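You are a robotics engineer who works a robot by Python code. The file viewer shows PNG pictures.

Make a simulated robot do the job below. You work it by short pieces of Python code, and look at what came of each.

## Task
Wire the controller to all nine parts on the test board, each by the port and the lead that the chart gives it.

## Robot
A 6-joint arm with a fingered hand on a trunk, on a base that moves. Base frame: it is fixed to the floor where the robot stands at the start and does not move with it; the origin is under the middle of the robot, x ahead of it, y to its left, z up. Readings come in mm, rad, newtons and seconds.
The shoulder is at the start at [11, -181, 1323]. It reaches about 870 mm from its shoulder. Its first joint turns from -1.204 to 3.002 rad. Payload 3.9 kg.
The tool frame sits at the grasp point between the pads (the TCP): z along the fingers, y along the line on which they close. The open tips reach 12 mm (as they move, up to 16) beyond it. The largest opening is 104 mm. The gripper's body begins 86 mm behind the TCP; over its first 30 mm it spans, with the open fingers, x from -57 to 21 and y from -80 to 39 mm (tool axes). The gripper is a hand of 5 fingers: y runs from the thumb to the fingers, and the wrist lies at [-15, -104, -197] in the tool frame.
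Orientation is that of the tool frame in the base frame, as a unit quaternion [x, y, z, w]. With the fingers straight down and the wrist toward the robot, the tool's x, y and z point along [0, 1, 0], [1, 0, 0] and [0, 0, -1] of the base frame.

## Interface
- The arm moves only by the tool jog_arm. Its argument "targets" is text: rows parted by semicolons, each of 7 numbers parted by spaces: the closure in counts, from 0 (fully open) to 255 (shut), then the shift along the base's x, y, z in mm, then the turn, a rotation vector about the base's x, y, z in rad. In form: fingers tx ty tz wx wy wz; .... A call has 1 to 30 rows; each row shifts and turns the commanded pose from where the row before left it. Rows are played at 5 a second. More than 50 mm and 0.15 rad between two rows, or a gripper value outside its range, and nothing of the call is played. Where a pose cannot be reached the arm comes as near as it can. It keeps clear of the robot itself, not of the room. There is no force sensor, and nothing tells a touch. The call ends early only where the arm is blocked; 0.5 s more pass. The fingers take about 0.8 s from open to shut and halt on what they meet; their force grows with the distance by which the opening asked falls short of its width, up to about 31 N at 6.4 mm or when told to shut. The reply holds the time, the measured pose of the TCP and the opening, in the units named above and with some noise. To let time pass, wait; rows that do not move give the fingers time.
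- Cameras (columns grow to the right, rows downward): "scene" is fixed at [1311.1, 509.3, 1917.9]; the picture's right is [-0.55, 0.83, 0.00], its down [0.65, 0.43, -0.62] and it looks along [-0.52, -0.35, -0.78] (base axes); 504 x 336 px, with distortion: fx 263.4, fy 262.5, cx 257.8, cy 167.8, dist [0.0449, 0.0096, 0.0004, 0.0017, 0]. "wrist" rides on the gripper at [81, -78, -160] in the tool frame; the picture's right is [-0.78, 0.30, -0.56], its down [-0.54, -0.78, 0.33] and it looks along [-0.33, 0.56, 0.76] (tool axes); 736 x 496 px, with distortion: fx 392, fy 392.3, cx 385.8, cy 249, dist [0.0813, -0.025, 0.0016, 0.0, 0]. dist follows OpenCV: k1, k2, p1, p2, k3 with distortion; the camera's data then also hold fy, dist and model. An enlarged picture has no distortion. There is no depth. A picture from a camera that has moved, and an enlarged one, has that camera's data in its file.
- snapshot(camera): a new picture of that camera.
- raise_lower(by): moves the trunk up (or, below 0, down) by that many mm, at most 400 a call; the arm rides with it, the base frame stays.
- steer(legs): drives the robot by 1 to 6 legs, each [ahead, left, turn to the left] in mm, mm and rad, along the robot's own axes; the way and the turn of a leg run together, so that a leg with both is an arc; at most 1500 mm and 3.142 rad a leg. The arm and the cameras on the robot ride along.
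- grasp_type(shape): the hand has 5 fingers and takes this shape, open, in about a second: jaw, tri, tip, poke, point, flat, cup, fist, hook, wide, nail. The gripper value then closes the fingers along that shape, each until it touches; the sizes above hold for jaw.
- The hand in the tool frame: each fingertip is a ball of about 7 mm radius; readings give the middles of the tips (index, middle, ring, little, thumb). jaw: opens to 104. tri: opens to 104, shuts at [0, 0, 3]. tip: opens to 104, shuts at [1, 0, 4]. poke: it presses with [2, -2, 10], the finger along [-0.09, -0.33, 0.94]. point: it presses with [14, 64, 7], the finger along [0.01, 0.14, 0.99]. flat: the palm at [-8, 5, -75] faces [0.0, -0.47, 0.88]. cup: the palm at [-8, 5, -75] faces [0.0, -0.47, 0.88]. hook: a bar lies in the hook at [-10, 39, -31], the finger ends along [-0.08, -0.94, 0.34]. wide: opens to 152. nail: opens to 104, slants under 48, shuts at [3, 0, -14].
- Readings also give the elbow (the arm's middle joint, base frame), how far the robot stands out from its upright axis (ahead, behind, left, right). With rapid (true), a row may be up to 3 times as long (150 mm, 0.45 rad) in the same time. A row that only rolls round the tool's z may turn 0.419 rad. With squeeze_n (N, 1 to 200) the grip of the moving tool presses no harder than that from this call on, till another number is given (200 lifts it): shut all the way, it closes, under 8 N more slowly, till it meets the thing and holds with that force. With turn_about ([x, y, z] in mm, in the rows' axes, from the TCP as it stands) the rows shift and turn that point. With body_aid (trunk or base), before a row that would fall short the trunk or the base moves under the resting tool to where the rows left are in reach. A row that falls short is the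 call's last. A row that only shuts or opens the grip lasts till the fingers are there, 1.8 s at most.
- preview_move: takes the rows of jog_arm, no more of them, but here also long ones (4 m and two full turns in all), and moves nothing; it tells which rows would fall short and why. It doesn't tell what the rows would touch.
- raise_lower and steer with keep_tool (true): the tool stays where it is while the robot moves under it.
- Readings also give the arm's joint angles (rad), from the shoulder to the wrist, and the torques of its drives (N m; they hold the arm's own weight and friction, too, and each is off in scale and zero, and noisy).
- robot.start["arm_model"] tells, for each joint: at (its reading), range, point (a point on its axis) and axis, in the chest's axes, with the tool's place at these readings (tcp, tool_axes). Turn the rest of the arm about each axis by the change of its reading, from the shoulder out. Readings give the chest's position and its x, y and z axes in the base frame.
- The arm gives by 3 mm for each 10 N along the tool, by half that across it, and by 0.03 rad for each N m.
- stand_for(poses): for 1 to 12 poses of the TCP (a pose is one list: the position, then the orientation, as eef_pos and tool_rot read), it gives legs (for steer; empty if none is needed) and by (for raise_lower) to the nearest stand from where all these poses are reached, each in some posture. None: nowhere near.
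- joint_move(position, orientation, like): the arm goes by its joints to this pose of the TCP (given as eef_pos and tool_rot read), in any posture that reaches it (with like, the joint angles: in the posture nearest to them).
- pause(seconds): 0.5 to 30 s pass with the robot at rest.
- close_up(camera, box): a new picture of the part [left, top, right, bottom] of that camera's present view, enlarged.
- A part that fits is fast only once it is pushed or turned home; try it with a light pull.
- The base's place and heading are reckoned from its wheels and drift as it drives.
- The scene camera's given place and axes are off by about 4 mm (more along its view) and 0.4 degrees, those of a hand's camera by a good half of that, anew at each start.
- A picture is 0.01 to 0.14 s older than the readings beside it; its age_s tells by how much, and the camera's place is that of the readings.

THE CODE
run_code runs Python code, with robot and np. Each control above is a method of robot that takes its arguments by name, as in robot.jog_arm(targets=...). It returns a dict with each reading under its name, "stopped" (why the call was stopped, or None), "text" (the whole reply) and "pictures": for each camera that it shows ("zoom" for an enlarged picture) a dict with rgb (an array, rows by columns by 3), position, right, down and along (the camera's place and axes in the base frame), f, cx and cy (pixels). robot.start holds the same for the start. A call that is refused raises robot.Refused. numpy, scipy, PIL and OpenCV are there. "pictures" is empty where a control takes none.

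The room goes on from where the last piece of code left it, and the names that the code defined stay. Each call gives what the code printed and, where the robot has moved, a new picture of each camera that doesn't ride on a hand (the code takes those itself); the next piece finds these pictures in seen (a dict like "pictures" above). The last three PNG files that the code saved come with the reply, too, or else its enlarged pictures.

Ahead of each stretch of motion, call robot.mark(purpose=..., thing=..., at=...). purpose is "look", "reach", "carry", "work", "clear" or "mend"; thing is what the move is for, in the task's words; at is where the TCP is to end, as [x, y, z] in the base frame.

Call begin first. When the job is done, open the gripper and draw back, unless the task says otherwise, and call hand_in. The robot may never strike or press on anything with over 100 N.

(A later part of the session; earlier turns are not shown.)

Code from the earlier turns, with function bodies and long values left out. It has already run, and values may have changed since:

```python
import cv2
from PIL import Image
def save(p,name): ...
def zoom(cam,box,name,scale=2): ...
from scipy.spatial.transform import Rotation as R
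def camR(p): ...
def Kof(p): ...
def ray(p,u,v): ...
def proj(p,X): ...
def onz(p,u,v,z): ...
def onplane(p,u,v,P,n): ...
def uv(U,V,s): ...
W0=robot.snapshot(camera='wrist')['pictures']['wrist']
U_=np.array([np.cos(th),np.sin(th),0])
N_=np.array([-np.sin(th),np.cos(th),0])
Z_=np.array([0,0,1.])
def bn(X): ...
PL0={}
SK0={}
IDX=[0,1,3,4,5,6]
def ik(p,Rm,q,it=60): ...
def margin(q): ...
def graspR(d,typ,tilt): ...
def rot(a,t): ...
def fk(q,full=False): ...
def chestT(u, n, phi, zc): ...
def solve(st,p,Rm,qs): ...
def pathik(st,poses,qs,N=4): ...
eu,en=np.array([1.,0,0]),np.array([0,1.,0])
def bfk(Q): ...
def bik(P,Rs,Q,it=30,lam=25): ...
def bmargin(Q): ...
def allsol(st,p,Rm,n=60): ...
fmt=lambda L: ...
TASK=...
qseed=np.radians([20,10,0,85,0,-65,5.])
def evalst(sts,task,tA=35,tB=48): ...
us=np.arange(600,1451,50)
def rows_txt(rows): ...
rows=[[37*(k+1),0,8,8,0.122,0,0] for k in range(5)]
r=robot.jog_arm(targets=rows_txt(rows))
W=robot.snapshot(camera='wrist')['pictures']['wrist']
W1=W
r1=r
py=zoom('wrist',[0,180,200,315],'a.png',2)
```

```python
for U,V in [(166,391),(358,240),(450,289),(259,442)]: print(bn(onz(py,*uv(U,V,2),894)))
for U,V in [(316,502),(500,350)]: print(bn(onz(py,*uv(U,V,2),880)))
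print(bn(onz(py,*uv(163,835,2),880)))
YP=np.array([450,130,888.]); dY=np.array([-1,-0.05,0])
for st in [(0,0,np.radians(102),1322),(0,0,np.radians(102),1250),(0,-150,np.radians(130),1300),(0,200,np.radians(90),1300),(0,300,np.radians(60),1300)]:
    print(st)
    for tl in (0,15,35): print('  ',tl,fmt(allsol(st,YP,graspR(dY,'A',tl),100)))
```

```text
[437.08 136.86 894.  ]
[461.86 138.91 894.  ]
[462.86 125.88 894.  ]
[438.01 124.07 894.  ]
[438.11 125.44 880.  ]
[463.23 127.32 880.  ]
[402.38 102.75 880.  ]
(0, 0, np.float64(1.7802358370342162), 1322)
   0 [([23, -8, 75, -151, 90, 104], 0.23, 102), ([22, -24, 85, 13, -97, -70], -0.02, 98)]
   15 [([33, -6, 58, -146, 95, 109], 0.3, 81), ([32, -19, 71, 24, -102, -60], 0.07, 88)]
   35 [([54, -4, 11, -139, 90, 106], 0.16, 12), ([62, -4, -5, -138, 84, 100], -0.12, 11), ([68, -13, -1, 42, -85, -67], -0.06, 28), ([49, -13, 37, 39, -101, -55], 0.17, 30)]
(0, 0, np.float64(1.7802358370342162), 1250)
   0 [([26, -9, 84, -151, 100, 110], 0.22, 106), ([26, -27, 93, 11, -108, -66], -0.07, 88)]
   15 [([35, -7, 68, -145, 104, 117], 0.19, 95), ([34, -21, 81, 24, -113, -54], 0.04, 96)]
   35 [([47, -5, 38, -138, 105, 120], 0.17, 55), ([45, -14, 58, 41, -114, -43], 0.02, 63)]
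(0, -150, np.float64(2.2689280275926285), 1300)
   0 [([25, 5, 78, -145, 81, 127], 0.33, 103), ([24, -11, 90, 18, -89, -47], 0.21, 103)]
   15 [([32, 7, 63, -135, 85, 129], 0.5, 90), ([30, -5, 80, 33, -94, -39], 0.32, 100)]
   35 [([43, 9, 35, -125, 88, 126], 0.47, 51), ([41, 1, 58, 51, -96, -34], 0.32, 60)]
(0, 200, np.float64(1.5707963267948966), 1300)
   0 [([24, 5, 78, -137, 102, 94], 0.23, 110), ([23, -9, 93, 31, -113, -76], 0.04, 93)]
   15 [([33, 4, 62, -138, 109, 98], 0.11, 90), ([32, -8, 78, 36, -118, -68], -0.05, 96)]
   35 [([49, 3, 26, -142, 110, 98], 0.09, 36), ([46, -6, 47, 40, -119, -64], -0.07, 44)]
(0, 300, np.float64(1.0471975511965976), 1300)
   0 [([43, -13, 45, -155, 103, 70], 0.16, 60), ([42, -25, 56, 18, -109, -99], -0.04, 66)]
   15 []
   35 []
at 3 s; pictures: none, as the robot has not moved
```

```python
Bm=np.array([U_,N_,Z_])   # base -> bench (rough)
def chest_of(r): return np.array(r['chest position']),np.array(r['chest axes']).T
cur=r1; c,Cm=chest_of(cur); qc=np.array(cur['joint angles'])
def bench_pose_from_q(q,c,Cm):
    p,Rm,pts,ax=fk(q,True); return Bm@(Cm@p+c),Bm@Cm@Rm,(Bm@(Cm@pts.T+c[:,None])).T
for tgt,dv,tl in [((440,-60,1020),dY,10),((440,0,1000),dY,10),((400,-80,1030),(-0.7,0.7,0),10)]:
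    sols=allsol((0,0,np.radians(102),1322),np.array(tgt,float),graspR(dv,'A',tl),100); print(tgt,fmt(sols))
    for q,m,s_ in sols:
        if q[5]<0 and q[1]<1:
            for s in np.linspace(0,1,7):
                p,Rm,pts=bench_pose_from_q(qc+(q-qc)*s,c,Cm); print('   ',p.round(),'wrist',pts[5].round(),'elb',pts[3].round())
# pick with base shifted
for nb in (50,100,150):
  for ph in (102,110,120):
    print(nb,ph,[fmt([x for x in allsol((-10,nb,np.radians(ph),1322),YP,graspR(dY,'A',tl),50) if x[0][5]<0]) for tl in (5,20,35)])
```

```text
(440, -60, 1020) [([-56, 156, 108, 39, 37, 48], -0.16, 58), ([28, 20, 89, -118, 113, 121], 0.03, 104), ([26, 9, 111, 61, -124, -40], -0.16, 75)]
    [ 466. -150. 1035.] wrist [ 384. -267. 1207.] elb [ 222. -449. 1396.]
    [ 560. -257. 1089.] wrist [ 393. -316. 1226.] elb [ 160. -489. 1336.]
    [ 572. -363. 1084.] wrist [ 396. -350. 1222.] elb [ 121. -492. 1252.]
    [ 536. -389. 1022.] wrist [ 406. -356. 1201.] elb [ 113. -459. 1162.]
    [ 494. -314.  964.] wrist [ 428. -326. 1178.] elb [ 136. -393. 1087.]
    [ 462. -186.  963.] wrist [ 462. -259. 1175.] elb [ 178. -301. 1044.]
    [ 437.  -60. 1018.] wrist [ 492. -163. 1209.] elb [ 225. -194. 1042.]
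(440, 0, 1000) [([28, 10, 87, -128, 112, 120], 0.05, 113), ([27, -4, 106, 44, -125, -47], -0.17, 74)]
    [ 466. -150. 1035.] wrist [ 384. -267. 1207.] elb [ 222. -449. 1396.]
    [ 561. -265. 1086.] wrist [ 390. -321. 1219.] elb [ 153. -491. 1325.]
    [ 570. -378. 1074.] wrist [ 391. -354. 1205.] elb [ 111. -488. 1228.]
    [ 533. -400.  999.] wrist [ 401. -352. 1173.] elb [ 105. -439. 1129.]
    [ 493. -309.  931.] wrist [ 427. -306. 1144.] elb [ 131. -352. 1053.]
    [ 465. -155.  929.] wrist [ 463. -219. 1144.] elb [ 175. -238. 1022.]
    [437.  -0. 998.] wrist [ 492. -103. 1189.] elb [ 214. -115. 1041.]
(400, -80, 1030) [([-46, 150, 118, -87, -16, -145], -0.06, 20), ([8, 39, 119, -119, 85, 175], -0.05, 67), ([7, 12, 138, 40, -109, -2], 0.11, 41)]
    [ 466. -150. 1035.] wrist [ 384. -267. 1207.] elb [ 222. -449. 1396.]
    [ 522. -209. 1074.] wrist [ 372. -295. 1215.] elb [ 162. -488. 1336.]
    [ 535. -269. 1079.] wrist [ 359. -307. 1212.] elb [ 115. -494. 1256.]
    [ 514. -291. 1049.] wrist [ 352. -301. 1203.] elb [  90. -467. 1169.]
    [ 477. -255. 1013.] wrist [ 350. -278. 1196.] elb [  87. -410. 1090.]
    [ 437. -174. 1002.] wrist [ 354. -238. 1199.] elb [ 104. -327. 1032.]
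    [ 397.  -80. 1028.] wrist [ 358. -189. 1219.] elb [ 131. -228. 1005.]
50 102 [[([25, -16, 85, 24, -103, -67], 0.13, 101)], [([34, -11, 69, 33, -107, -58], 0.14, 84)], [([70, -8, -7, 43, -86, -73], -0.15, 36), ([46, -8, 43, 41, -106, -56], 0.15, 39)]]
50 110 [[([20, -7, 93, 31, -102, -60], 0.22, 99)], [([28, -3, 79, 41, -107, -52], 0.13, 96)], [([38, 0, 59, 49, -110, -49], 0.09, 62)]]
50 120 [[([13, 7, 103, 42, -98, -49], 0.3, 91)], [([20, 10, 90, 53, -103, -43], 0.2, 101)], [([28, 12, 73, 61, -108, -40], 0.12, 78)]]
100 102 [[([22, -9, 90, 30, -106, -66], 0.16, 100)], [([31, -6, 74, 38, -111, -58], 0.08, 90)], [([42, -4, 52, 45, -112, -56], 0.06, 51)]]
100 110 [[([17, 1, 98, 39, -103, -58], 0.2, 95)], [([25, 4, 84, 48, -109, -51], 0.1, 98)], [([34, 5, 65, 54, -113, -48], 0.04, 68)]]
100 120 [[([8, 17, 107, 52, -95, -47], 0.35, 85)], [([16, 18, 94, 61, -102, -42], 0.22, 95)], [([24, 18, 78, 68, -109, -40], 0.11, 79)]]
150 102 [[([20, -1, 93, 38, -107, -65], 0.13, 98)], [([29, 1, 78, 45, -113, -59], 0.04, 92)], [([39, 2, 56, 48, -115, -56], -0.01, 57)]]
150 110 [[([14, 11, 101, 49, -102, -56], 0.22, 91)], [([22, 11, 87, 55, -110, -51], 0.09, 95)], [([31, 11, 69, 59, -115, -49], 0.0, 71)]]
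150 120 [[([-73, 153, 88, -122, -36, -140], -0.13, 65), ([3, 28, 109, 62, -89, -46], 0.45, 79)], [([12, 27, 96, 70, -99, -43], 0.28, 87)], [([20, 25, 80, 75, -108, -41], 0.12, 78)]]
at 3 s; pictures: none, as the robot has not moved
```

```python
def tri(*obs):
    A=np.zeros((3,3));b=np.zeros(3);rs=[]
    for p,u,v in obs:
        o,d=ray(p,u,v);M=np.eye(3)-np.outer(d,d);A+=M;b+=M@o;rs.append((o,M))
    X=np.linalg.solve(A,b); return X,[round(float(np.linalg.norm(M@(X-o))),2) for o,M in rs]
print('lift corner',tri((W0,147,262),(W1,294,344)))
print('box corner',tri((W0,545,167),(W1,668,151)))
for u,v in [(668,151),(736,230),(600,190),(736,290)]:
    o,d=ray(W1,u,v); print((u,v),[(o+d*(z-o[2])/d[2]).round() for z in (900,700,500)])
zoom('wrist',[480,80,736,330],'a.png',1.5)
zoom('scene',[20,0,200,200],'b.png',2.5)
# where would the swing show in W1?
print(proj(W1,[Bm.T@np.array(x) for x in [(572,-363,1084),(536,-389,1022),(494,-314,964),(540,-450,950)]]))
print(proj(W0,[Bm.T@np.array(x) for x in [(572,-363,1084),(536,-389,1022),(494,-314,964),(540,-450,950)]]))
```

```text
lift corner (array([ 560.67, -131.64,  503.66]), [0.67, 0.67])
box corner (array([1188.58, -732.1 ,  690.73]), [4.93, 4.93])
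(668, 151) [array([ 856., -536.,  900.]), array([1182., -724.,  700.]), array([1507., -912.,  500.])]
(736, 230) [array([ 749., -605.,  900.]), array([1006., -837.,  700.]), array([ 1263., -1070.,   500.])]
(600, 190) [array([ 740., -445.,  900.]), array([ 990., -576.,  700.]), array([1240., -706.,  500.])]
(736, 290) [array([ 659., -588.,  900.]), array([ 858., -810.,  700.]), array([ 1057., -1031.,   500.])]
[[942.95 349.79]
 [853.7  479.52]
 [614.21 477.95]
 [824.04 537.92]]
[[774.67 375.2 ]
 [673.27 458.11]
 [503.45 443.7 ]
 [616.17 491.64]]
at 3 s; pictures: a.png, b.png
```

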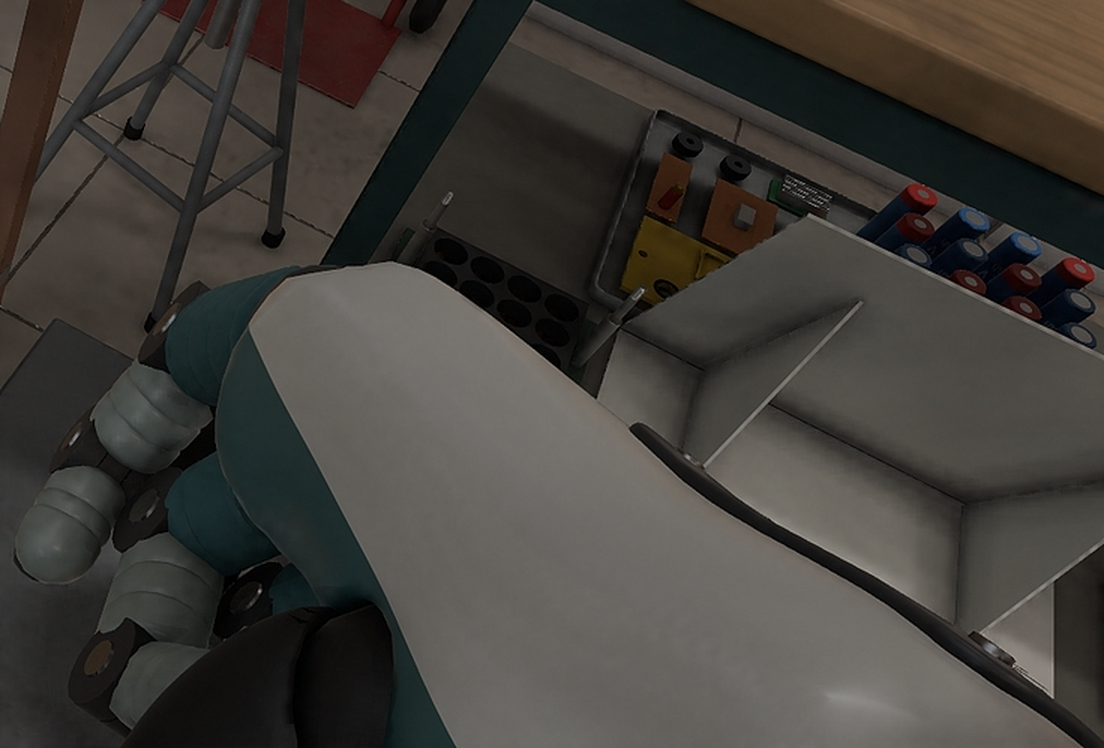

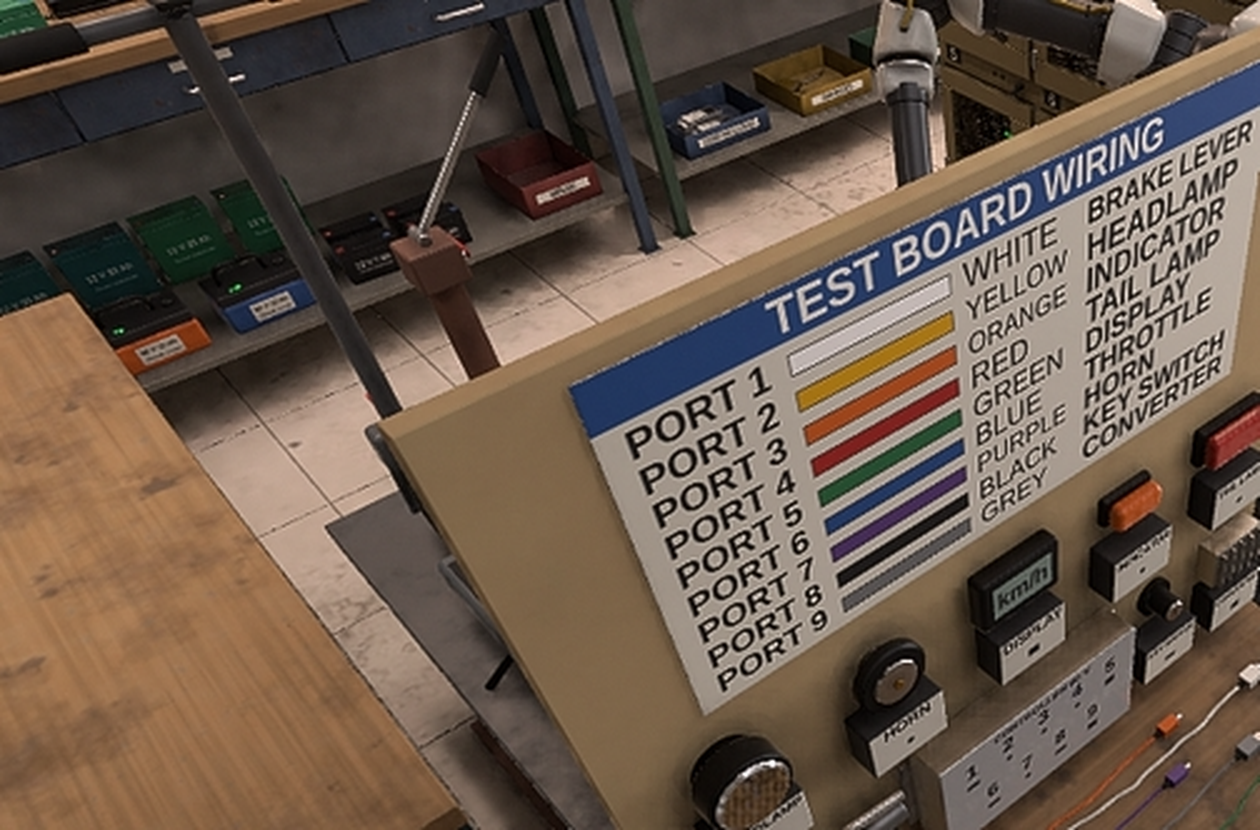

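```python
stY=(-10,130,np.radians(120),1322)
def bestq(st,p,Rm,n=60):
    L=[x for x in allsol(st,np.array(p,float),Rm,n) if x[0][5]<0 and x[0][1]<1.4]
    return max(L,key=lambda x:x[1]) if L else None
for tgt,dv,tl in [((450,130,888),dY,15),((450,110,930),dY,15),((450,70,960),dY,15),((450,60,980),(-0.94,0.34,0),15),((450,40,1000),(-0.94,0.34,0),15)]:
    x=bestq(stY,tgt,graspR(dv,'A',tl)); print(tgt,fmt([x]))
qP=bestq(stY,(450,60,980),graspR((-0.94,0.34,0),'A',15))[0]
for s in np.linspace(0,1,9):
    p,Rm,pts=bench_pose_from_q(qc+(qP-qc)*s,c,Cm); print('   ',p.round(),'wrist',pts[5].round(),'elb',pts[3].round())
# lifted poses
for pitch in (40,60,80):
  for tgt in [(450,80,1420),(480,0,1420),(520,60,1420)]:
    R0_=graspR((-0.5,0.87,0),'A',15); Rm=rot(np.array([-0.5,0.87,0]),-np.radians(pitch))@R0_
    x=bestq(stY,tgt,Rm); print(pitch,tgt,Rm[:,2],fmt([x]) if x else None)
```

```text
(450, 130, 888) [([11, 24, 100, 64, -98, -44], 0.3, 89)]
(450, 110, 930) [([10, 32, 107, 72, -98, -38], 0.3, 78)]
(450, 70, 960) [([6, 45, 111, 84, -92, -35], 0.41, 64)]
(450, 60, 980) [([-10, 65, 122, 85, -61, -11], 0.38, 36)]
Traceback (most recent call last):
  File "code21", line 7, in <module>
    x=bestq(stY,tgt,graspR(dv,'A',tl)); print(tgt,fmt([x]))
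                                                  ~~~^^^^^
  File "code14", line 31, in <lambda>
    fmt=lambda L:[(np.degrees(q[IDX]).round().astype(int).tolist(),round(float(m),2),int(s_)) for q,m,s_ in sorted(L,key=lambda x:-x[0][1])]
                                                                                                            ~~~~~~^^^^^^^^^^^^^^^^^^^^^^^^^
  File "code14", line 31, in <lambda>
    fmt=lambda L:[(np.degrees(q[IDX]).round().astype(int).tolist(),round(float(m),2),int(s_)) for q,m,s_ in sorted(L,key=lambda x:-x[0][1])]
                                                                                                                                   ~^^^
TypeError: 'NoneType' object is not subscriptable
at 3 s; pictures: none, as the robot has not moved
```

```python
def f1(x): return fmt([x])[0] if x is not None else None
for stY in [(-10,100,np.radians(112),1340),(-20,130,np.radians(112),1340),(-20,160,np.radians(110),1340)]:
    print(stY)
    for tgt,dv,tl in [((450,130,888),dY,10),((450,110,930),dY,10),((450,70,960),(-0.94,0.34,0),10),((450,60,980),(-0.94,0.34,0),10)]:
        x=bestq(stY,tgt,graspR(dv,'A',tl)); print('  ',tgt,f1(x))
stY=(-20,130,np.radians(112),1340)
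c2,Cm2=chestT(*stY)
for qq in [(60,20,90,20,-50,0),(65,20,90,10,-60,0),(70,15,85,0,-60,0),(60,25,100,20,-70,0),(60,20,100,20,-60,-20)]:
    q=np.zeros(7); q[IDX]=np.radians(qq); p,Rm=fk(q); print(qq,Cm2@p+c2,'x',Cm2@Rm[:,0],'z',Cm2@Rm[:,2])
```

```text
(-10, 100, np.float64(1.9547687622336491), 1340)
   (450, 130, 888) ([18, 5, 93, 44, -102, -56], 0.22, 101)
   (450, 110, 930) ([18, 9, 100, 50, -107, -50], 0.14, 91)
   (450, 70, 960) ([8, 20, 115, 53, -95, -25], 0.35, 74)
   (450, 60, 980) ([9, 24, 118, 57, -95, -22], 0.35, 70)
(-20, 130, np.float64(1.9547687622336491), 1340)
   (450, 130, 888) ([17, 10, 92, 49, -102, -56], 0.23, 101)
   (450, 110, 930) ([17, 15, 100, 56, -105, -50], 0.17, 91)
   (450, 70, 960) ([7, 28, 114, 60, -91, -25], 0.43, 74)
   (450, 60, 980) ([7, 33, 116, 64, -90, -22], 0.44, 68)
(-20, 160, np.float64(1.9198621771937625), 1340)
   (450, 130, 888) ([17, 12, 92, 52, -102, -58], 0.22, 100)
   (450, 110, 930) ([17, 17, 99, 58, -106, -52], 0.16, 91)
   (450, 70, 960) ([7, 31, 113, 64, -90, -27], 0.44, 73)
   (450, 60, 980) ([7, 36, 115, 68, -89, -24], 0.46, 68)
(60, 20, 90, 20, -50, 0) [ 756.75   65.22 1464.97] x [-0.37  0.93 -0.  ] z [ 0.83  0.33 -0.45]
(65, 20, 90, 10, -60, 0) [ 748.8    23.79 1490.01] x [-0.22  0.97 -0.08] z [ 0.84  0.15 -0.52]
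(70, 15, 85, 0, -60, 0) [ 754.35   31.21 1514.84] x [-0.14  0.99 -0.09] z [ 0.85  0.07 -0.52]
(60, 25, 100, 20, -70, 0) [ 711.1    24.05 1459.16] x [-0.33  0.94 -0.1 ] z [ 0.77  0.2  -0.61]
(60, 20, 100, 20, -60, -20) [ 714.69   60.03 1488.11] x [-0.31  0.87 -0.39] z [ 0.9   0.14 -0.42]
at 3 s; pictures: none, as the robot has not moved
```

```python
stY=(-20,130,np.radians(112),1322)
qP=bestq(stY,(450,60,985),graspR((-0.94,0.34,0),'A',10))[0]; print(np.degrees(qP))
for s in np.linspace(0,1,7):
    p,Rm,pts=bench_pose_from_q(qc+(qP-qc)*s,c,Cm); print('   ',p.round(),'elb',pts[3].round())
p,Rm=fk(qP); pos=Cm@p+c; quat=R.from_matrix(Cm@Rm).as_quat()
robot.mark(purpose='reach',thing='yellow lead',at=pos.tolist())
r=robot.grasp_type(shape='tip'); print(r['fingertips'])
r=robot.joint_move(position=pos.tolist(),orientation=quat.tolist(),like=qP.tolist()); print(r['text'])
W2=robot.snapshot(camera='wrist')['pictures']['wrist']; save(W2,'a.png')
```

```text
[  8.61  34.78   0.   118.62  66.14 -91.09 -18.78]
    [ 466. -150. 1035.] elb [ 222. -449. 1396.]
    [ 537. -223. 1075.] elb [ 173. -482. 1354.]
    [ 560. -301. 1079.] elb [ 136. -495. 1295.]
    [ 544. -343. 1046.] elb [ 115. -487. 1227.]
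    [ 511. -323.  999.] elb [ 112. -458. 1160.]
    [ 477. -250.  972.] elb [ 127. -410. 1101.]
    [ 447. -151.  982.] elb [ 155. -346. 1058.]
[[0.4, 58.0, 2.7], [-8.5, -4.2, -47.3], [-25.2, -6.9, -55.0], [-36.0, -8.4, -61.8], [1.0, -59.1, 1.6]]
time_s: 8.8
eef_pos: [405.2, -240.0, 982.0]
tool_rot: [0.355, 0.93, 0.032, -0.084]
finger_gap: 92.8
shape: tip
fingertips: [[-0.7, 58.5, 2.4], [-8.5, -4.2, -47.3], [-25.2, -6.9, -55.0], [-36.0, -8.4, -61.8], [-0.2, -59.9, 2.0]]
joint angles: [0.15, 0.6, 0.0, 2.08, 1.147, -1.599, -0.323]
joint torques: [9.47, 7.61, -1.13, 6.53, -0.7, 0.63, 0.05]
elbow: [81.0, -369.0, 1057.1]
trunk travel left (down, up): [-425.0, 32.0]
robot x, y, heading: [-1.9, -0.4, 0.002]
stands out: [478.0, 284.0, 284.0, 445.0]
chest position: [-28.7, -4.4, 1322.4]
chest axes: [[1.0, 0.0, -0.0037], [0.0, 1.0, 0.0031], [0.0037, -0.0031, 1.0]]
at 9 s; pictures: scene, a.png
```

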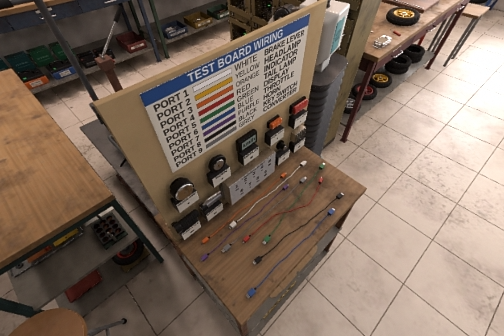

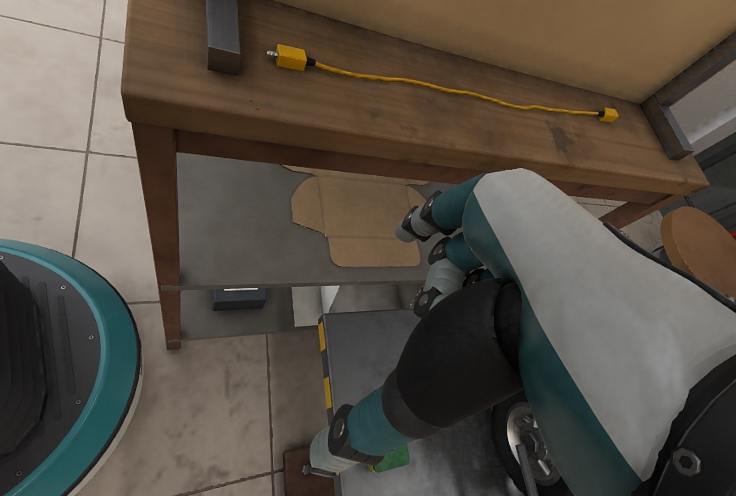

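```python
r2=r
py3=zoom('wrist',[225,15,348,98],'a.png',2)
print({k:v for k,v in py3.items() if k!='rgb'})
rs=[robot.snapshot(camera='wrist') for k in range(12)]
print(rs[0].keys())
print(np.std([x['pictures']['wrist']['position'] for x in rs],0),np.std([x['pictures']['wrist']['along'] for x in rs],0)*1000,[x.get('time_s') for x in rs])
print(rs[0]['text'])
```

```text
{'position': array([ 317.1, -266. , 1152.9]), 'right': array([ 0.84, -0.35,  0.41]), 'down': array([-0.17, -0.89, -0.42]), 'along': array([ 0.51,  0.29, -0.81]), 'f': 2394.4, 'cx': 961.5, 'cy': 1399.7, 'age_s': 0.047}
dict_keys(['stopped', 'text', 'taken', 'pictures'])
[0. 0. 0.] [0. 0. 0.] [None, None, None, None, None, None, None, None, None, None, None, None]
taken
at 12 s; pictures: a.png
```

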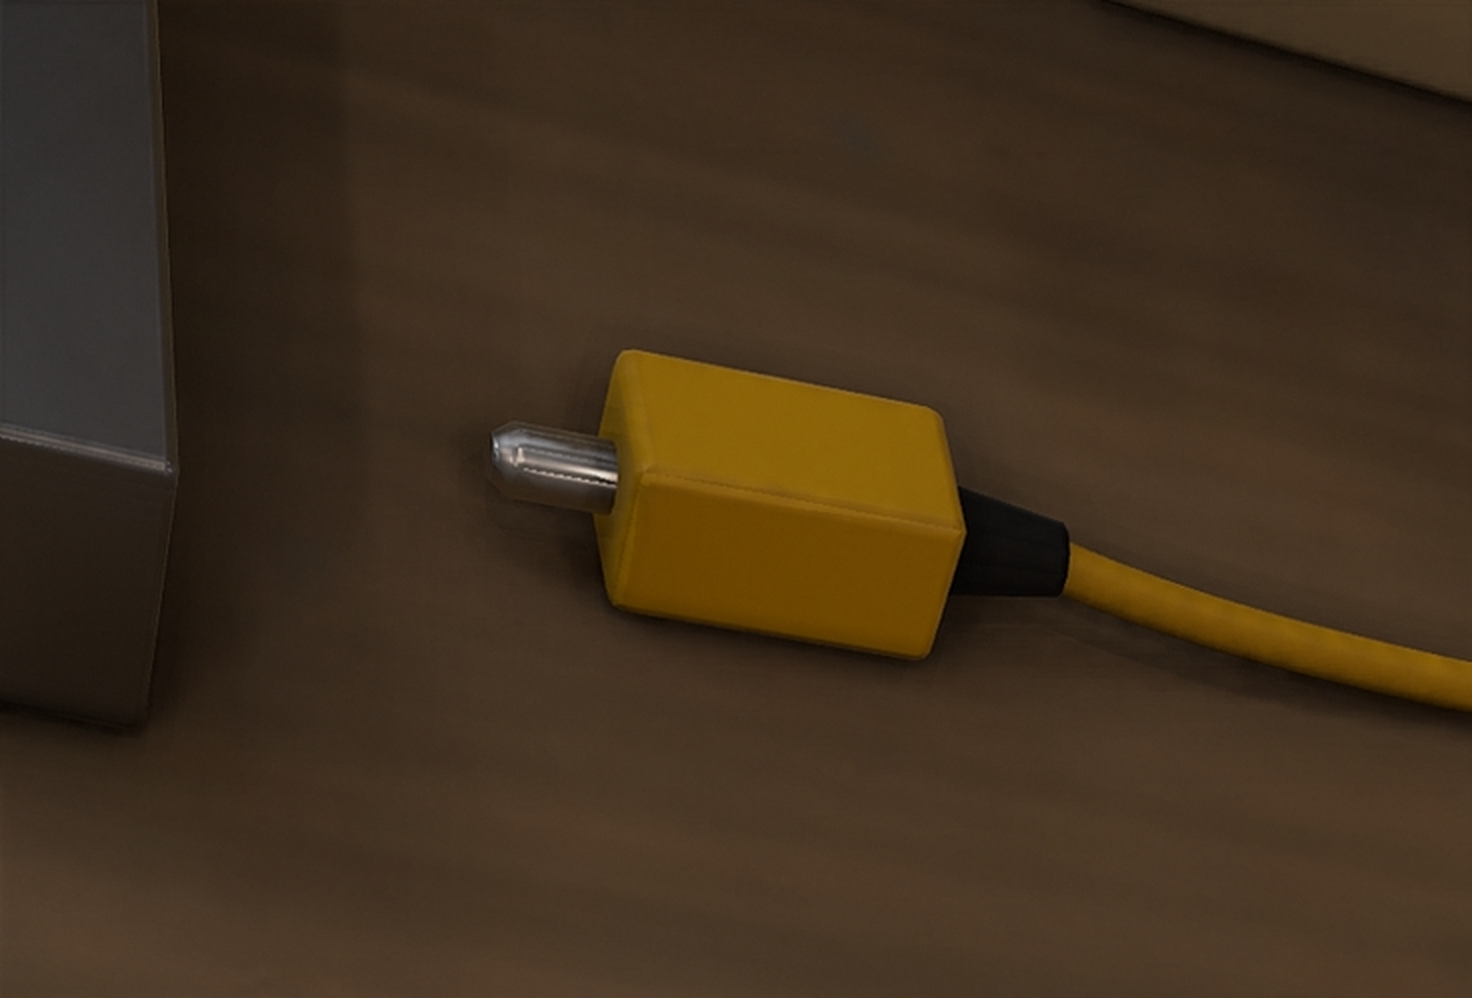

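```python
from scipy.spatial import ConvexHull
from scipy.optimize import least_squares
from scipy.ndimage import map_coordinates, gaussian_filter
def pproj(p,X):
    c=(np.atleast_2d(X)-p['position'])@camR(p).T
    return np.c_[c[:,0]/c[:,2]*p['f']+p['cx'],c[:,1]/c[:,2]*p.get('fy',p['f'])+p['cy']]
def boxpts(L,Wd,H,b=0.8):
    P=[]
    for sx in(-1,1):
        for sy in(-1,1):
            for sz in(-1,1):
                for k in range(3):
                    h=np.array([L,Wd,H])/2-b; h[k]+=b; P.append(h*[sx,sy,sz])
                h=np.array([L,Wd,H])/2-b+b*0.577; P.append(h*[sx,sy,sz])
                for k in range(3):
                    h=np.array([L,Wd,H])/2-b+b*0.707; h[k]-=b*0.707; P.append(h*[sx,sy,sz])
    return np.array(P)
def ring(x,ry,rz=None,n=24):
    a=np.arange(n)*2*np.pi/n; return np.c_[np.full(n,x),ry*np.cos(a),(rz or ry)*np.sin(a)]
def rect(x,w,h): return np.array([[x,sy*w/2,sz*h/2] for sy in(-1,1) for sz in(-1,1)])
def plugparts(D):
    L=D['L']; body=boxpts(L,D['W'],D['H'])
    if D['kind']=='round': tip=np.r_[ring(L/2,D['tw']/2),ring(L/2+D['tl']-D['nl'],D['tw']/2),ring(L/2+D['tl'],D['tw']/2-D['ni'])]
    else: tip=np.r_[rect(L/2,D['tw'],D['th']),rect(L/2+D['tl']-D['nl'],D['tw'],D['th']),rect(L/2+D['tl'],D['tw']-2*D['ni'],D['th']-2*D['ni'])]
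    rel=np.r_[ring(-L/2,D['r0']),ring(-L/2-D['rl'],D['r1'])]
    return [body,tip,rel]
DIM={'round':dict(kind='round',L=26,W=14,H=14,tw=5,tl=11,nl=2,ni=1.0,r0=4.2,r1=2.6,rl=10)}
def inhull(hp,X,m=0):
    h=ConvexHull(hp); return (X@h.equations[:,:2].T+h.equations[:,2]).max(1)<m
def samples(p,parts,T,Rm,step=5,use=(0,1,2)):
    pr=[pproj(p,P@Rm.T+T) for P in parts]; out=[]
    for k in use:
        v=ConvexHull(pr[k]).vertices
        for i,j in zip(v,np.roll(v,-1)):
            a,b=pr[k][i],pr[k][j]; l=np.linalg.norm(b-a)
            if l<3: continue
            n=np.array([b[1]-a[1],a[0]-b[0]])/l; m=max(1,int(l/step))
            for s in (np.arange(m)+.5)/m: out.append((k,i,j,s,*(a+(b-a)*s),*n))
    o=np.array(out); keep=np.ones(len(o),bool)
    for k in range(len(parts)):
        keep&=~((o[:,0]!=k)&inhull(pr[k],o[:,4:6],3))
    H_,W_=p['rgb'].shape[:2]; keep&=(o[:,4]>4)&(o[:,4]<W_-5)&(o[:,5]>4)&(o[:,5]<H_-5)
    for poly in p.get('mask',[]):
        keep&=np.array([cv2.pointPolygonTest(np.array(poly,np.float32),(float(x),float(y)),False)<0 for x,y in o[:,4:6]])
    return o[keep]
def edgesearch(p,o,rad):
    if '_g' not in p: p['_g']=gaussian_filter(np.sqrt(p['rgb'].astype(float)+4)*16,(0.8,0.8,0))
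    ts=np.arange(-rad-1,rad+1.01,0.5); n=o[:,6:8]; tg=np.c_[-n[:,1],n[:,0]]; V=0
    for w in(-1.5,0,1.5):
        xy=o[:,None,4:6]+n[:,None]*ts[None,:,None]+tg[:,None]*w
        V=V+np.stack([map_coordinates(p['_g'][...,c],[xy[...,1],xy[...,0]],order=1,mode='nearest') for c in range(3)],-1)/3
    dV=V[:,4:]-V[:,:-4]; G=np.sqrt((dV.mean(2)**2)*1.0+((dV-dV.mean(2,keepdims=True))**2).sum(2)*2); t=ts[2:-2]
    Gw=G*np.exp(-0.5*(t/(rad*0.9))**2); k=np.clip(Gw.argmax(1),1,len(t)-2); i=np.arange(len(o))
    a,b,c_=G[i,k-1],G[i,k],G[i,k+1]; off=np.clip(0.5*(a-c_)/np.minimum(a-2*b+c_,-1e-6),-1,1)*0.5
    return o[:,4:6]+n*(t[k]+off)[:,None],np.clip((b-3)/12,0,1)
def fitmodel(views,make,x0,prior=None,rads=(14,9,6,4,3),use=(0,1,2)):
    # make(x,iview)->(parts,T,Rm)
    x=np.array(x0,float)
    for rad in rads:
        obs=[]
        for iv,p in enumerate(views):
            o=samples(p,*make(x,iv),use=use); e,w=edgesearch(p,o,rad); obs.append((o,e,w))
        def res(x,pr_=True):
            out=[]
            for iv,(p,(o,e,w)) in enumerate(zip(views,obs)):
                parts,T,Rm=make(x,iv); off=np.cumsum([0]+[len(P) for P in parts]); pr=pproj(p,np.vstack(parts)@Rm.T+T)
                k=o[:,0].astype(int); X=pr[off[k]+o[:,1].astype(int)]*(1-o[:,3:4])+pr[off[k]+o[:,2].astype(int)]*o[:,3:4]
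                d=((X-e)*o[:,6:8]).sum(1); sc=max(0.7,rad/5); out.append(w*np.sign(d)*sc*np.sqrt(np.log1p((d/sc)**2)))
            if prior is not None and pr_: out.append(prior(x))
            return np.concatenate(out)
        x=least_squares(res,x,diff_step=None,x_scale='jac').x
    rr=res(x,False); return x,float(np.sqrt((rr**2).mean())),len(rr)
def overlay(p,parts,T,Rm,name=None,scale=1.5,extra=None,crop=None):
    im=cv2.resize(p['rgb'],None,fx=scale,fy=scale,interpolation=cv2.INTER_CUBIC).copy()
    im=(255*(im/255.)**0.7).astype(np.uint8)
    for P in parts:
        pr=pproj(p,P@Rm.T+T); v=ConvexHull(pr).vertices
        cv2.polylines(im,[np.round(((pr[v]+.5)*scale-.5)*16).astype(np.int32)],True,(0,255,255),1,cv2.LINE_AA,4)
    for P in extra or []:
        cv2.polylines(im,[np.round(((pproj(p,P)+.5)*scale-.5)*16).astype(np.int32)],True,(255,0,255),1,cv2.LINE_AA,4)
    if name: Image.fromarray(im).save(name)
    return im
for a,b in [((166,391),(623,350)),((358,240),(938,408)),((450,289),(965,531)),((259,442),(641,478)),((316,502),(617,611)),((500,350),(927,660)),((163,835),(146,730)),((158,499),(494,452))]:
    X,e=tri((py,*uv(*a,2)),(py3,*uv(*b,2))); print(bn(X),e)
keys=['L','W','H','tw','tl','nl','ni','r0','r1','rl']
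def mk(x,iv):
    D=dict(DIM['round'],**dict(zip(keys,x[7:]))); return plugparts(D),x[:3]+(x[4:7] if iv else 0)*0,rot(Z_,x[3])
X=Bm.T@np.array([450,131.5,887]); x0=np.r_[X,np.radians(180-12+4),0,0,0,[DIM['round'][k] for k in keys]]
x,e,n=fitmodel([py,py3],mk,x0,lambda x:np.r_[x[4:7],(x[7:]-x0[7:])*0.3]); print(bn(x[:3]),np.degrees(x[3]),dict(zip(keys,x[7:].round(2))),e,n)
Image.fromarray(np.hstack([overlay(py,*mk(x,0),scale=1),overlay(py3,*mk(x,1),scale=1)])).save('a.png')
for rr_,Wp in((robot.start,W0),(r1,W1),(r2,W2)):
    Rt=R.from_quat(rr_['tool_rot']).as_matrix(); print(Rt.T@(Wp['position']-rr_['eef_pos']),(camR(Wp)@Rt).round(4).tolist())
```

```text
[437.6  143.06 887.71] [0.43, 0.43]
[462.86 145.09 887.77] [0.43, 0.43]
[464.04 132.45 887.07] [0.43, 0.43]
[438.89 132.61 884.89] [0.51, 0.51]
[438.99 132.05 872.53] [0.18, 0.18]
[464.54 134.02 872.59] [0.34, 0.34]
[402.54 108.72 872.63] [0.08, 0.08]
[429.21 141.09 877.31] [0.31, 0.31]
[450.   136.98 881.75] 171.46519599521346 {'L': np.float64(26.12), 'W': np.float64(14.1), 'H': np.float64(13.3), 'tw': np.float64(1.3), 'tl': np.float64(10.95), 'nl': np.float64(2.0), 'ni': np.float64(-0.81), 'r0': np.float64(4.3), 'r1': np.float64(2.83), 'rl': np.float64(10.4)} 0.5266276413267739 249
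[  80.33  -76.96 -157.8 ] [[-0.7763, 0.2958, -0.5567], [-0.5331, -0.7793, 0.3294], [-0.3364, 0.5525, 0.7626]]
[  80.43  -76.7  -159.21] [[-0.7758, 0.2964, -0.557], [-0.5346, -0.7777, 0.3308], [-0.3352, 0.5544, 0.7618]]
[  78.39  -78.67 -159.53] [[-0.7757, 0.2966, -0.557], [-0.5353, -0.7768, 0.3318], [-0.3343, 0.5556, 0.7613]]
at 12 s; pictures: a.png
```

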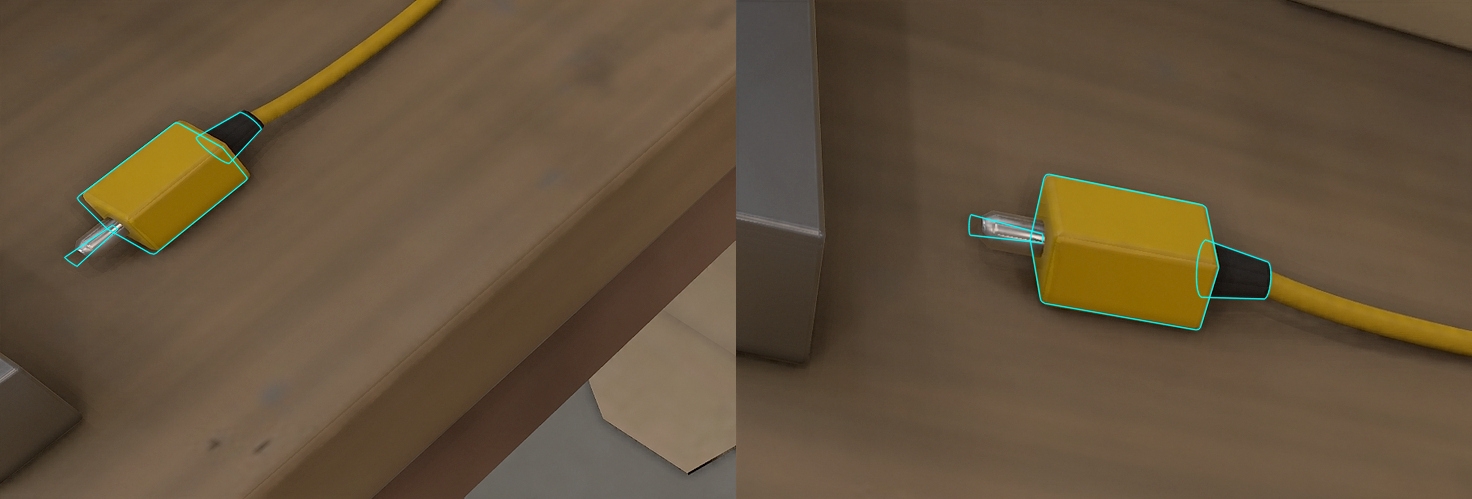

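```python
LOG=[]
def upd(r):
    global cur
    cur=r; LOG.append(r)
    if r.get('stopped'): print('STOPPED',r['stopped'])
    for l in r['text'].split('\n'):
        if any(w in l for w in ('reach','short','block','bump')): print('!!',l)
    return r
upd(r2)
def leg(frm,to):
    dth=(to[2]-frm[2]+np.pi)%(2*np.pi)-np.pi; d=rot(Z_,-frm[2])[:2,:2]@(np.array(to[:2])-np.array(frm[:2]))
    if abs(dth)>1e-4:
        V=np.array([[np.sin(dth),-(1-np.cos(dth))],[1-np.cos(dth),np.sin(dth)]])/dth; d=np.linalg.solve(V,d)
    return [float(d[0]),float(d[1]),float(dth)]
def stand2base(u,n,phi_deg):
    X=Bm.T@np.array([u,n,0.]); return [X[0],X[1],np.radians(phi_deg-102)]
def tcp(r=None):
    r=r or cur; return np.array(r['eef_pos']),R.from_quat(r['tool_rot']).as_matrix()
def wpic(name=None):
    p=robot.snapshot(camera='wrist')['pictures']['wrist']
    if name: save(p,name)
    return p
lg=leg(cur['robot x, y, heading'],stand2base(-20,130,112)); print(lg)
robot.mark(purpose='reach',thing='yellow lead',at=(Bm.T@np.array([450,60,985.])).tolist())
r=upd(robot.steer(legs=[lg])); print(r['text']); print(bn(r['eef_pos']))
W3=wpic('a.png'); r3=r
Rt=tcp()[1]; print(Rt.T@(W3['position']-tcp()[0]))
```

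```text
[20.966243341335257, 130.54091117012496, 0.17253292519943297]
time_s: 14.2
eef_pos: [451.9, -33.5, 982.0]
tool_rot: [0.276, 0.957, 0.025, -0.087]
finger_gap: 92.8
shape: tip
fingertips: [[-0.7, 58.5, 2.4], [-8.5, -4.2, -47.3], [-25.2, -6.9, -55.0], [-36.0, -8.4, -61.8], [-0.2, -59.9, 2.0]]
joint angles: [0.154, 0.593, 0.0, 2.079, 1.141, -1.602, -0.323]
joint torques: [8.26, 8.55, -1.22, 6.77, -0.6, 0.69, 0.07]
elbow: [152.3, -213.2, 1055.0]
trunk travel left (down, up): [-425.0, 32.0]
robot x, y, heading: [6.8, 130.0, 0.177]
stands out: [479.0, 303.0, 284.0, 441.0]
chest position: [-17.8, 125.7, 1322.8]
chest axes: [[0.9854, 0.1699, -0.004], [-0.1699, 0.9855, 0.0015], [0.0042, -0.0007, 1.0]]
[448.99  61.19 982.  ]
[  80.55  -78.97 -161.21]
at 14 s; pictures: scene, a.png
```

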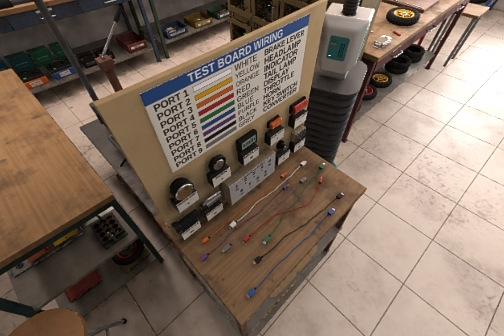

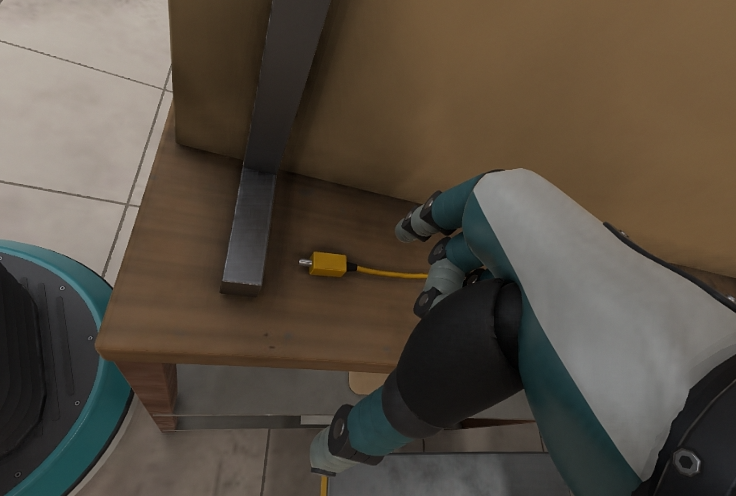

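```python
def zoomat(cam,Wp,X,half=61):
    u,v=proj(Wp,X)[0]; H_,W_=Wp['rgb'].shape[:2]; hv=half*H_/W_
    u=np.clip(u,half,W_-half); v=np.clip(v,hv,H_-hv)
    return robot.close_up(camera=cam,box=[int(u-half),int(v-hv),int(u+half),int(v+hv)])['pictures']['zoom']
py4=zoomat('wrist',W3,x[:3])
DIM['round'].update(L=26,W=14,H=14,tw=5.2,tl=9.5,nl=2,ni=1.1,r0=4.3,r1=2.8,rl=10.2)
def mk(x,iv):
    D=dict(DIM['round'],**dict(zip(['L','W','H'],x[4:7]))); return plugparts(D),x[:3],rot(Z_,x[3])
X0=onz(W3,329,264,881.7); print(bn(X0))
x0=np.r_[X0,x[3],26,14,14]
x4,e,n=fitmodel([py4],mk,x0,lambda x:np.r_[(x[4:7]-[26,14,14])*30],use=(0,2)); print('single',bn(x4[:3]),np.degrees(x4[3]),x4[4:],e,n)
X,e=tri((py,*pproj(py,x[:3])[0]),(py3,*pproj(py3,x[:3])[0]),(py4,*pproj(py4,x4[:3])[0])); print('tri',bn(X),e)
x5,e,n=fitmodel([py4],mk,np.r_[onz(py4,*pproj(py4,x4[:3])[0],X[2]),x4[3:]],lambda x:np.r_[(x[2]-X[2])*30],use=(0,2)); print('z fixed',bn(x5[:3]),np.degrees(x5[3]),x5[4:],e,n)
overlay(py4,*mk(x4,0),name='a.png',scale=2);
```

```text
[450.88 135.52 881.7 ]
single [450.89 133.9  881.86] 171.47579140783327 [26.03 13.95 13.97] 0.47785353394152674 140
tri [449.09 131.78 886.6 ] [0.57, 0.67, 0.53]
z fixed [449.57 131.6  886.6 ] 171.56916464425439 [25.79 13.58 13.85] 0.33935462828276314 142
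at 16 s; pictures: a.png
```

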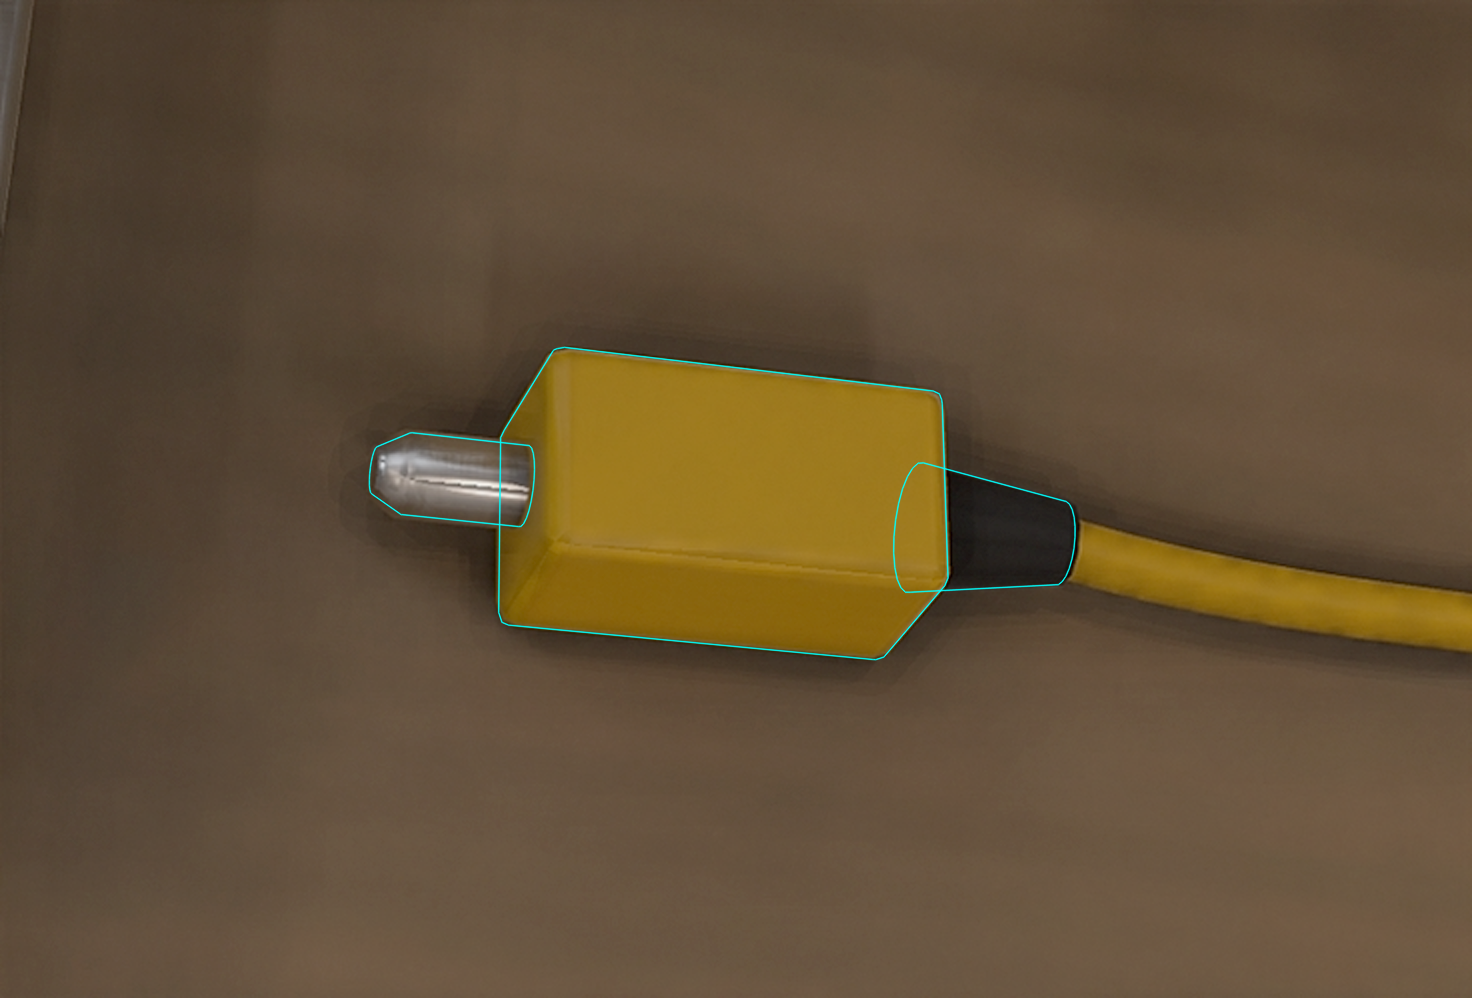

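```python
from scipy.interpolate import PchipInterpolator
from scipy.spatial.transform import RotationSpline, Slerp
MT=np.array([80.3,-78.0,-159.8]); MR=None
def mount_update():
    global MR,MT
    A=[];Bq=[]
    for rr_,Wp in MLOG:
        Rt=R.from_quat(rr_['tool_rot']).as_matrix(); A.append(Rt.T@(Wp['position']-rr_['eef_pos'])); Bq.append(camR(Wp)@Rt)
    MR=R.from_matrix(np.array(Bq)).mean().as_matrix(); return np.mean(A,0),np.std(A,0),np.std((R.from_matrix(np.array(Bq))*R.from_matrix(MR).inv()).as_rotvec(),0)*1000
MLOG=[(robot.start,W0),(r1,W1),(r2,W2),(r3,W3)]
print(mount_update(),MR)
def toolfromcam(p):
    Rt=camR(p).T@MR; return p['position']-Rt@MT,Rt
def look(name=None):
    global Wc
    Wc=wpic(name)
    if not any(x[0] is cur for x in MLOG): MLOG.append((cur,{k:v for k,v in Wc.items() if k!='rgb'}))
    return Wc
def here(): return toolfromcam(look())
GRIP=0
def plan(wps,grip=None,v=38,w=0.12,ease=(True,True),start=None,gspan=(0,1)):
    p0,R0_=start or here(); P=np.array([p0]+[np.array(a,float) for a,b in wps]); Rs=R.from_matrix([R0_]+[b for a,b in wps])
    seg=np.maximum(np.linalg.norm(np.diff(P,axis=0),axis=1)/v,(Rs[1:]*Rs[:-1].inv()).magnitude()/w); seg=np.maximum(seg,1e-3)
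    t=np.r_[0,np.cumsum(seg)]; fp=PchipInterpolator(t,P) if len(P)>2 else (lambda s:P[0]+np.outer(s/t[-1],P[1]-P[0])); fr=Slerp(t,Rs)
    n=max(1,int(np.ceil(t[-1]+(0.9*sum(ease) if t[-1]>1.5 else 0))))
    while True:
        k=np.arange(n)+0.5; wt=np.ones(n)
        if ease[0]: wt=np.minimum(wt,(k+0.3)/2.2)
        if ease[1]: wt=np.minimum(wt,(n-k+0.3)/2.2)
        s=np.r_[0,np.cumsum(wt)]; s=np.clip(s/s[-1]*t[-1],0,t[-1]); PP=fp(s); RR=fr(s)
        dP=np.diff(PP,axis=0); dR=(RR[1:]*RR[:-1].inv()).as_rotvec()
        if np.linalg.norm(dP,axis=1).max()<49 and np.linalg.norm(dR,axis=1).max()<0.147: break
        n+=1
    g=GRIP if grip is None else grip; fr_=np.clip(((np.arange(n)+1)/n-gspan[0])/(gspan[1]-gspan[0]),0,1)
    return [[GRIP+(g-GRIP)*a,*dp,*dr] for a,dp,dr in zip(fr_,dP,dR)],PP,RR
def checkik(PP,RR,r=None):
    r=r or cur; c,Cm=chest_of(r); q=np.array(r['joint angles'])[None]; out=[]
    for p,Rm in zip(PP,RR.as_matrix()):
        qn,ok,sv=bik((Cm.T@(p-c))[None],(Cm.T@Rm)[None],q,12); out.append((bmargin(qn)[0] if ok[0] else -1,sv[0],np.abs(qn-q).max())); q=qn
    o=np.array(out); return 'margin %.2f sv %d step %.2f qend %s'%(o[:,0].min(),o[:,1].min(),o[:,2].max(),np.degrees(q[0,IDX]).round().astype(int).tolist())
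def play(rows,force=False,**kw):
    global GRIP
    if not force and len(rows)<=30:
        t=robot.preview_move(targets=rows_txt(rows))['text']
        if 'would fall short' in t: raise RuntimeError(t)
    for i in range(0,len(rows),30):
        r=upd(robot.jog_arm(targets=rows_txt(rows[i:i+30]),**kw)); GRIP=int(round(rows[i:i+30][-1][0]))
        if r.get('stopped'): break
    return r
def go(wps,grip=None,dry=False,kw={},**k):
    rows,PP,RR=plan(wps,grip,**k)
    if dry: print(len(rows),'rows',checkik(PP,RR)); print(robot.preview_move(targets=rows_txt(rows[:30]))['text'].split('\n')[0]); return
    r=play(rows,**kw); p,Rm=here()
    print('rows',len(rows),'err',p-PP[-1],(R.from_matrix(Rm)*RR[-1].inv()).as_rotvec()*1000,'gap',r['finger_gap'],'q',np.degrees(np.array(r['joint angles'])[IDX]).round().astype(int).tolist()); return r
Xy=x5[:3].copy(); Xy[2]=885; dyv=np.array([np.cos(x5[3]),np.sin(x5[3]),0]); Ry=graspR(dyv,'A',12)
pre=Xy-Ry[:,2]*4-dyv*2+np.array([0,0,36])-N_*8
go([(pre,Ry)],186,dry=True)
robot.mark(purpose='reach',thing='yellow lead',at=Xy.tolist())
r=go([(pre,Ry)],186); print(r['fingertips'])
look('a.png'); py5=zoomat('wrist',Wc,Xy)
```

```text
(array([  79.92,  -77.83, -159.44]), array([0.89, 1.  , 1.21]), array([1.62, 0.25, 0.73])) [[-0.78  0.3  -0.56]
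 [-0.53 -0.78  0.33]
 [-0.34  0.55  0.76]]
6 rows margin 0.11 sv 65 step 0.12 qend [21, 13, 98, 55, -109, -49]
every row is in reach
rows 6 err [-0.13  1.01  0.08] [0.2  0.29 1.42] gap 27.0 q [21, 12, 99, 54, -109, -48]
[[2.0, 9.4, 0.9], [-8.8, -3.1, -49.1], [-25.0, -6.1, -57.4], [-36.0, -7.9, -63.2], [1.1, -14.2, 1.2]]
at 20 s; pictures: scene, a.png
```

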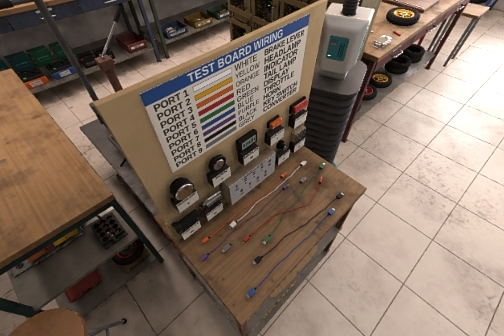

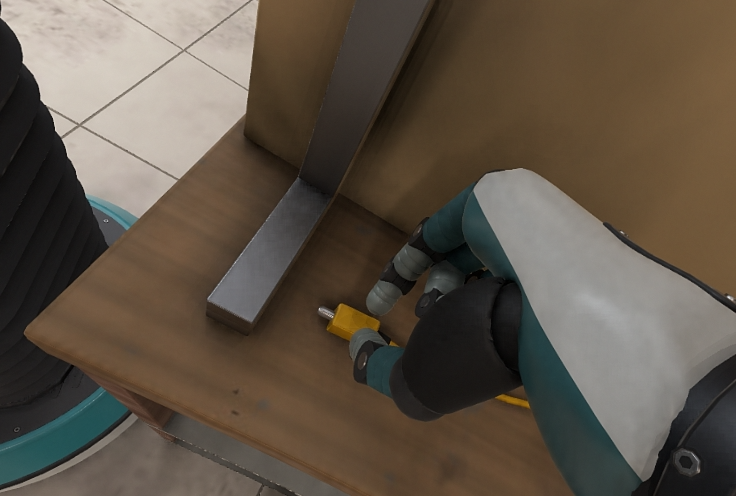

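```python
print(r['text'])
p,Rm=toolfromcam(Wc)
pzz=robot.close_up(camera='wrist',box=[300,255,460,363])['pictures']['zoom']
def circ(p_,X,rad):
    d=X-p_['position']; d/=np.linalg.norm(d); a=np.cross(d,Z_); a/=np.linalg.norm(a); b=np.cross(d,a); t=np.linspace(0,2*np.pi,40)
    return X+rad*(np.outer(np.cos(t),a)+np.outer(np.sin(t),b))
ft=np.array(r['fingertips'])
def mk(x,iv):
    D=dict(DIM['round'],**dict(zip(['L','W','H'],x[4:7]))); return plugparts(D),x[:3],rot(Z_,x[3])
xx,e,n=fitmodel([py4,py5],mk,np.r_[Xy,x5[3:]],None,use=(0,),rads=(20,14,9,6,4,3)); print(bn(xx[:3]),np.degrees(xx[3]),xx[4:],e,n)
overlay(pzz,*mk(xx,0),name='a.png',scale=2,extra=[circ(pzz,p+Rm@ft[i],7) for i in(0,1,4)]);
```

```text
time_s: 20.2
eef_pos: [467.6, 27.3, 924.0]
tool_rot: [0.073, 0.992, 0.007, -0.105]
finger_gap: 27.0
shape: tip
fingertips: [[2.0, 9.4, 0.9], [-8.8, -3.1, -49.1], [-25.0, -6.1, -57.4], [-36.0, -7.9, -63.2], [1.1, -14.2, 1.2]]
joint angles: [0.361, 0.213, 0.0, 1.723, 0.944, -1.911, -0.843]
joint torques: [11.86, 3.78, -1.28, 8.04, -0.28, 0.44, 0.07]
elbow: [202.1, -92.5, 1031.5]
joints allow a turn about the tool's z of: [1.222, -0.175]
trunk travel left (down, up): [-425.0, 32.0]
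robot x, y, heading: [6.7, 129.8, 0.177]
stands out: [515.0, 303.0, 284.0, 351.0]
chest position: [-16.1, 123.5, 1322.9]
chest axes: [[0.9855, 0.1698, -0.0043], [-0.1698, 0.9855, 0.0024], [0.0046, -0.0016, 1.0]]
[453.7  138.98 871.71] 171.69774997172732 [27.06 14.7  14.56] 0.5130070554858956 255
at 20 s; pictures: a.png
```

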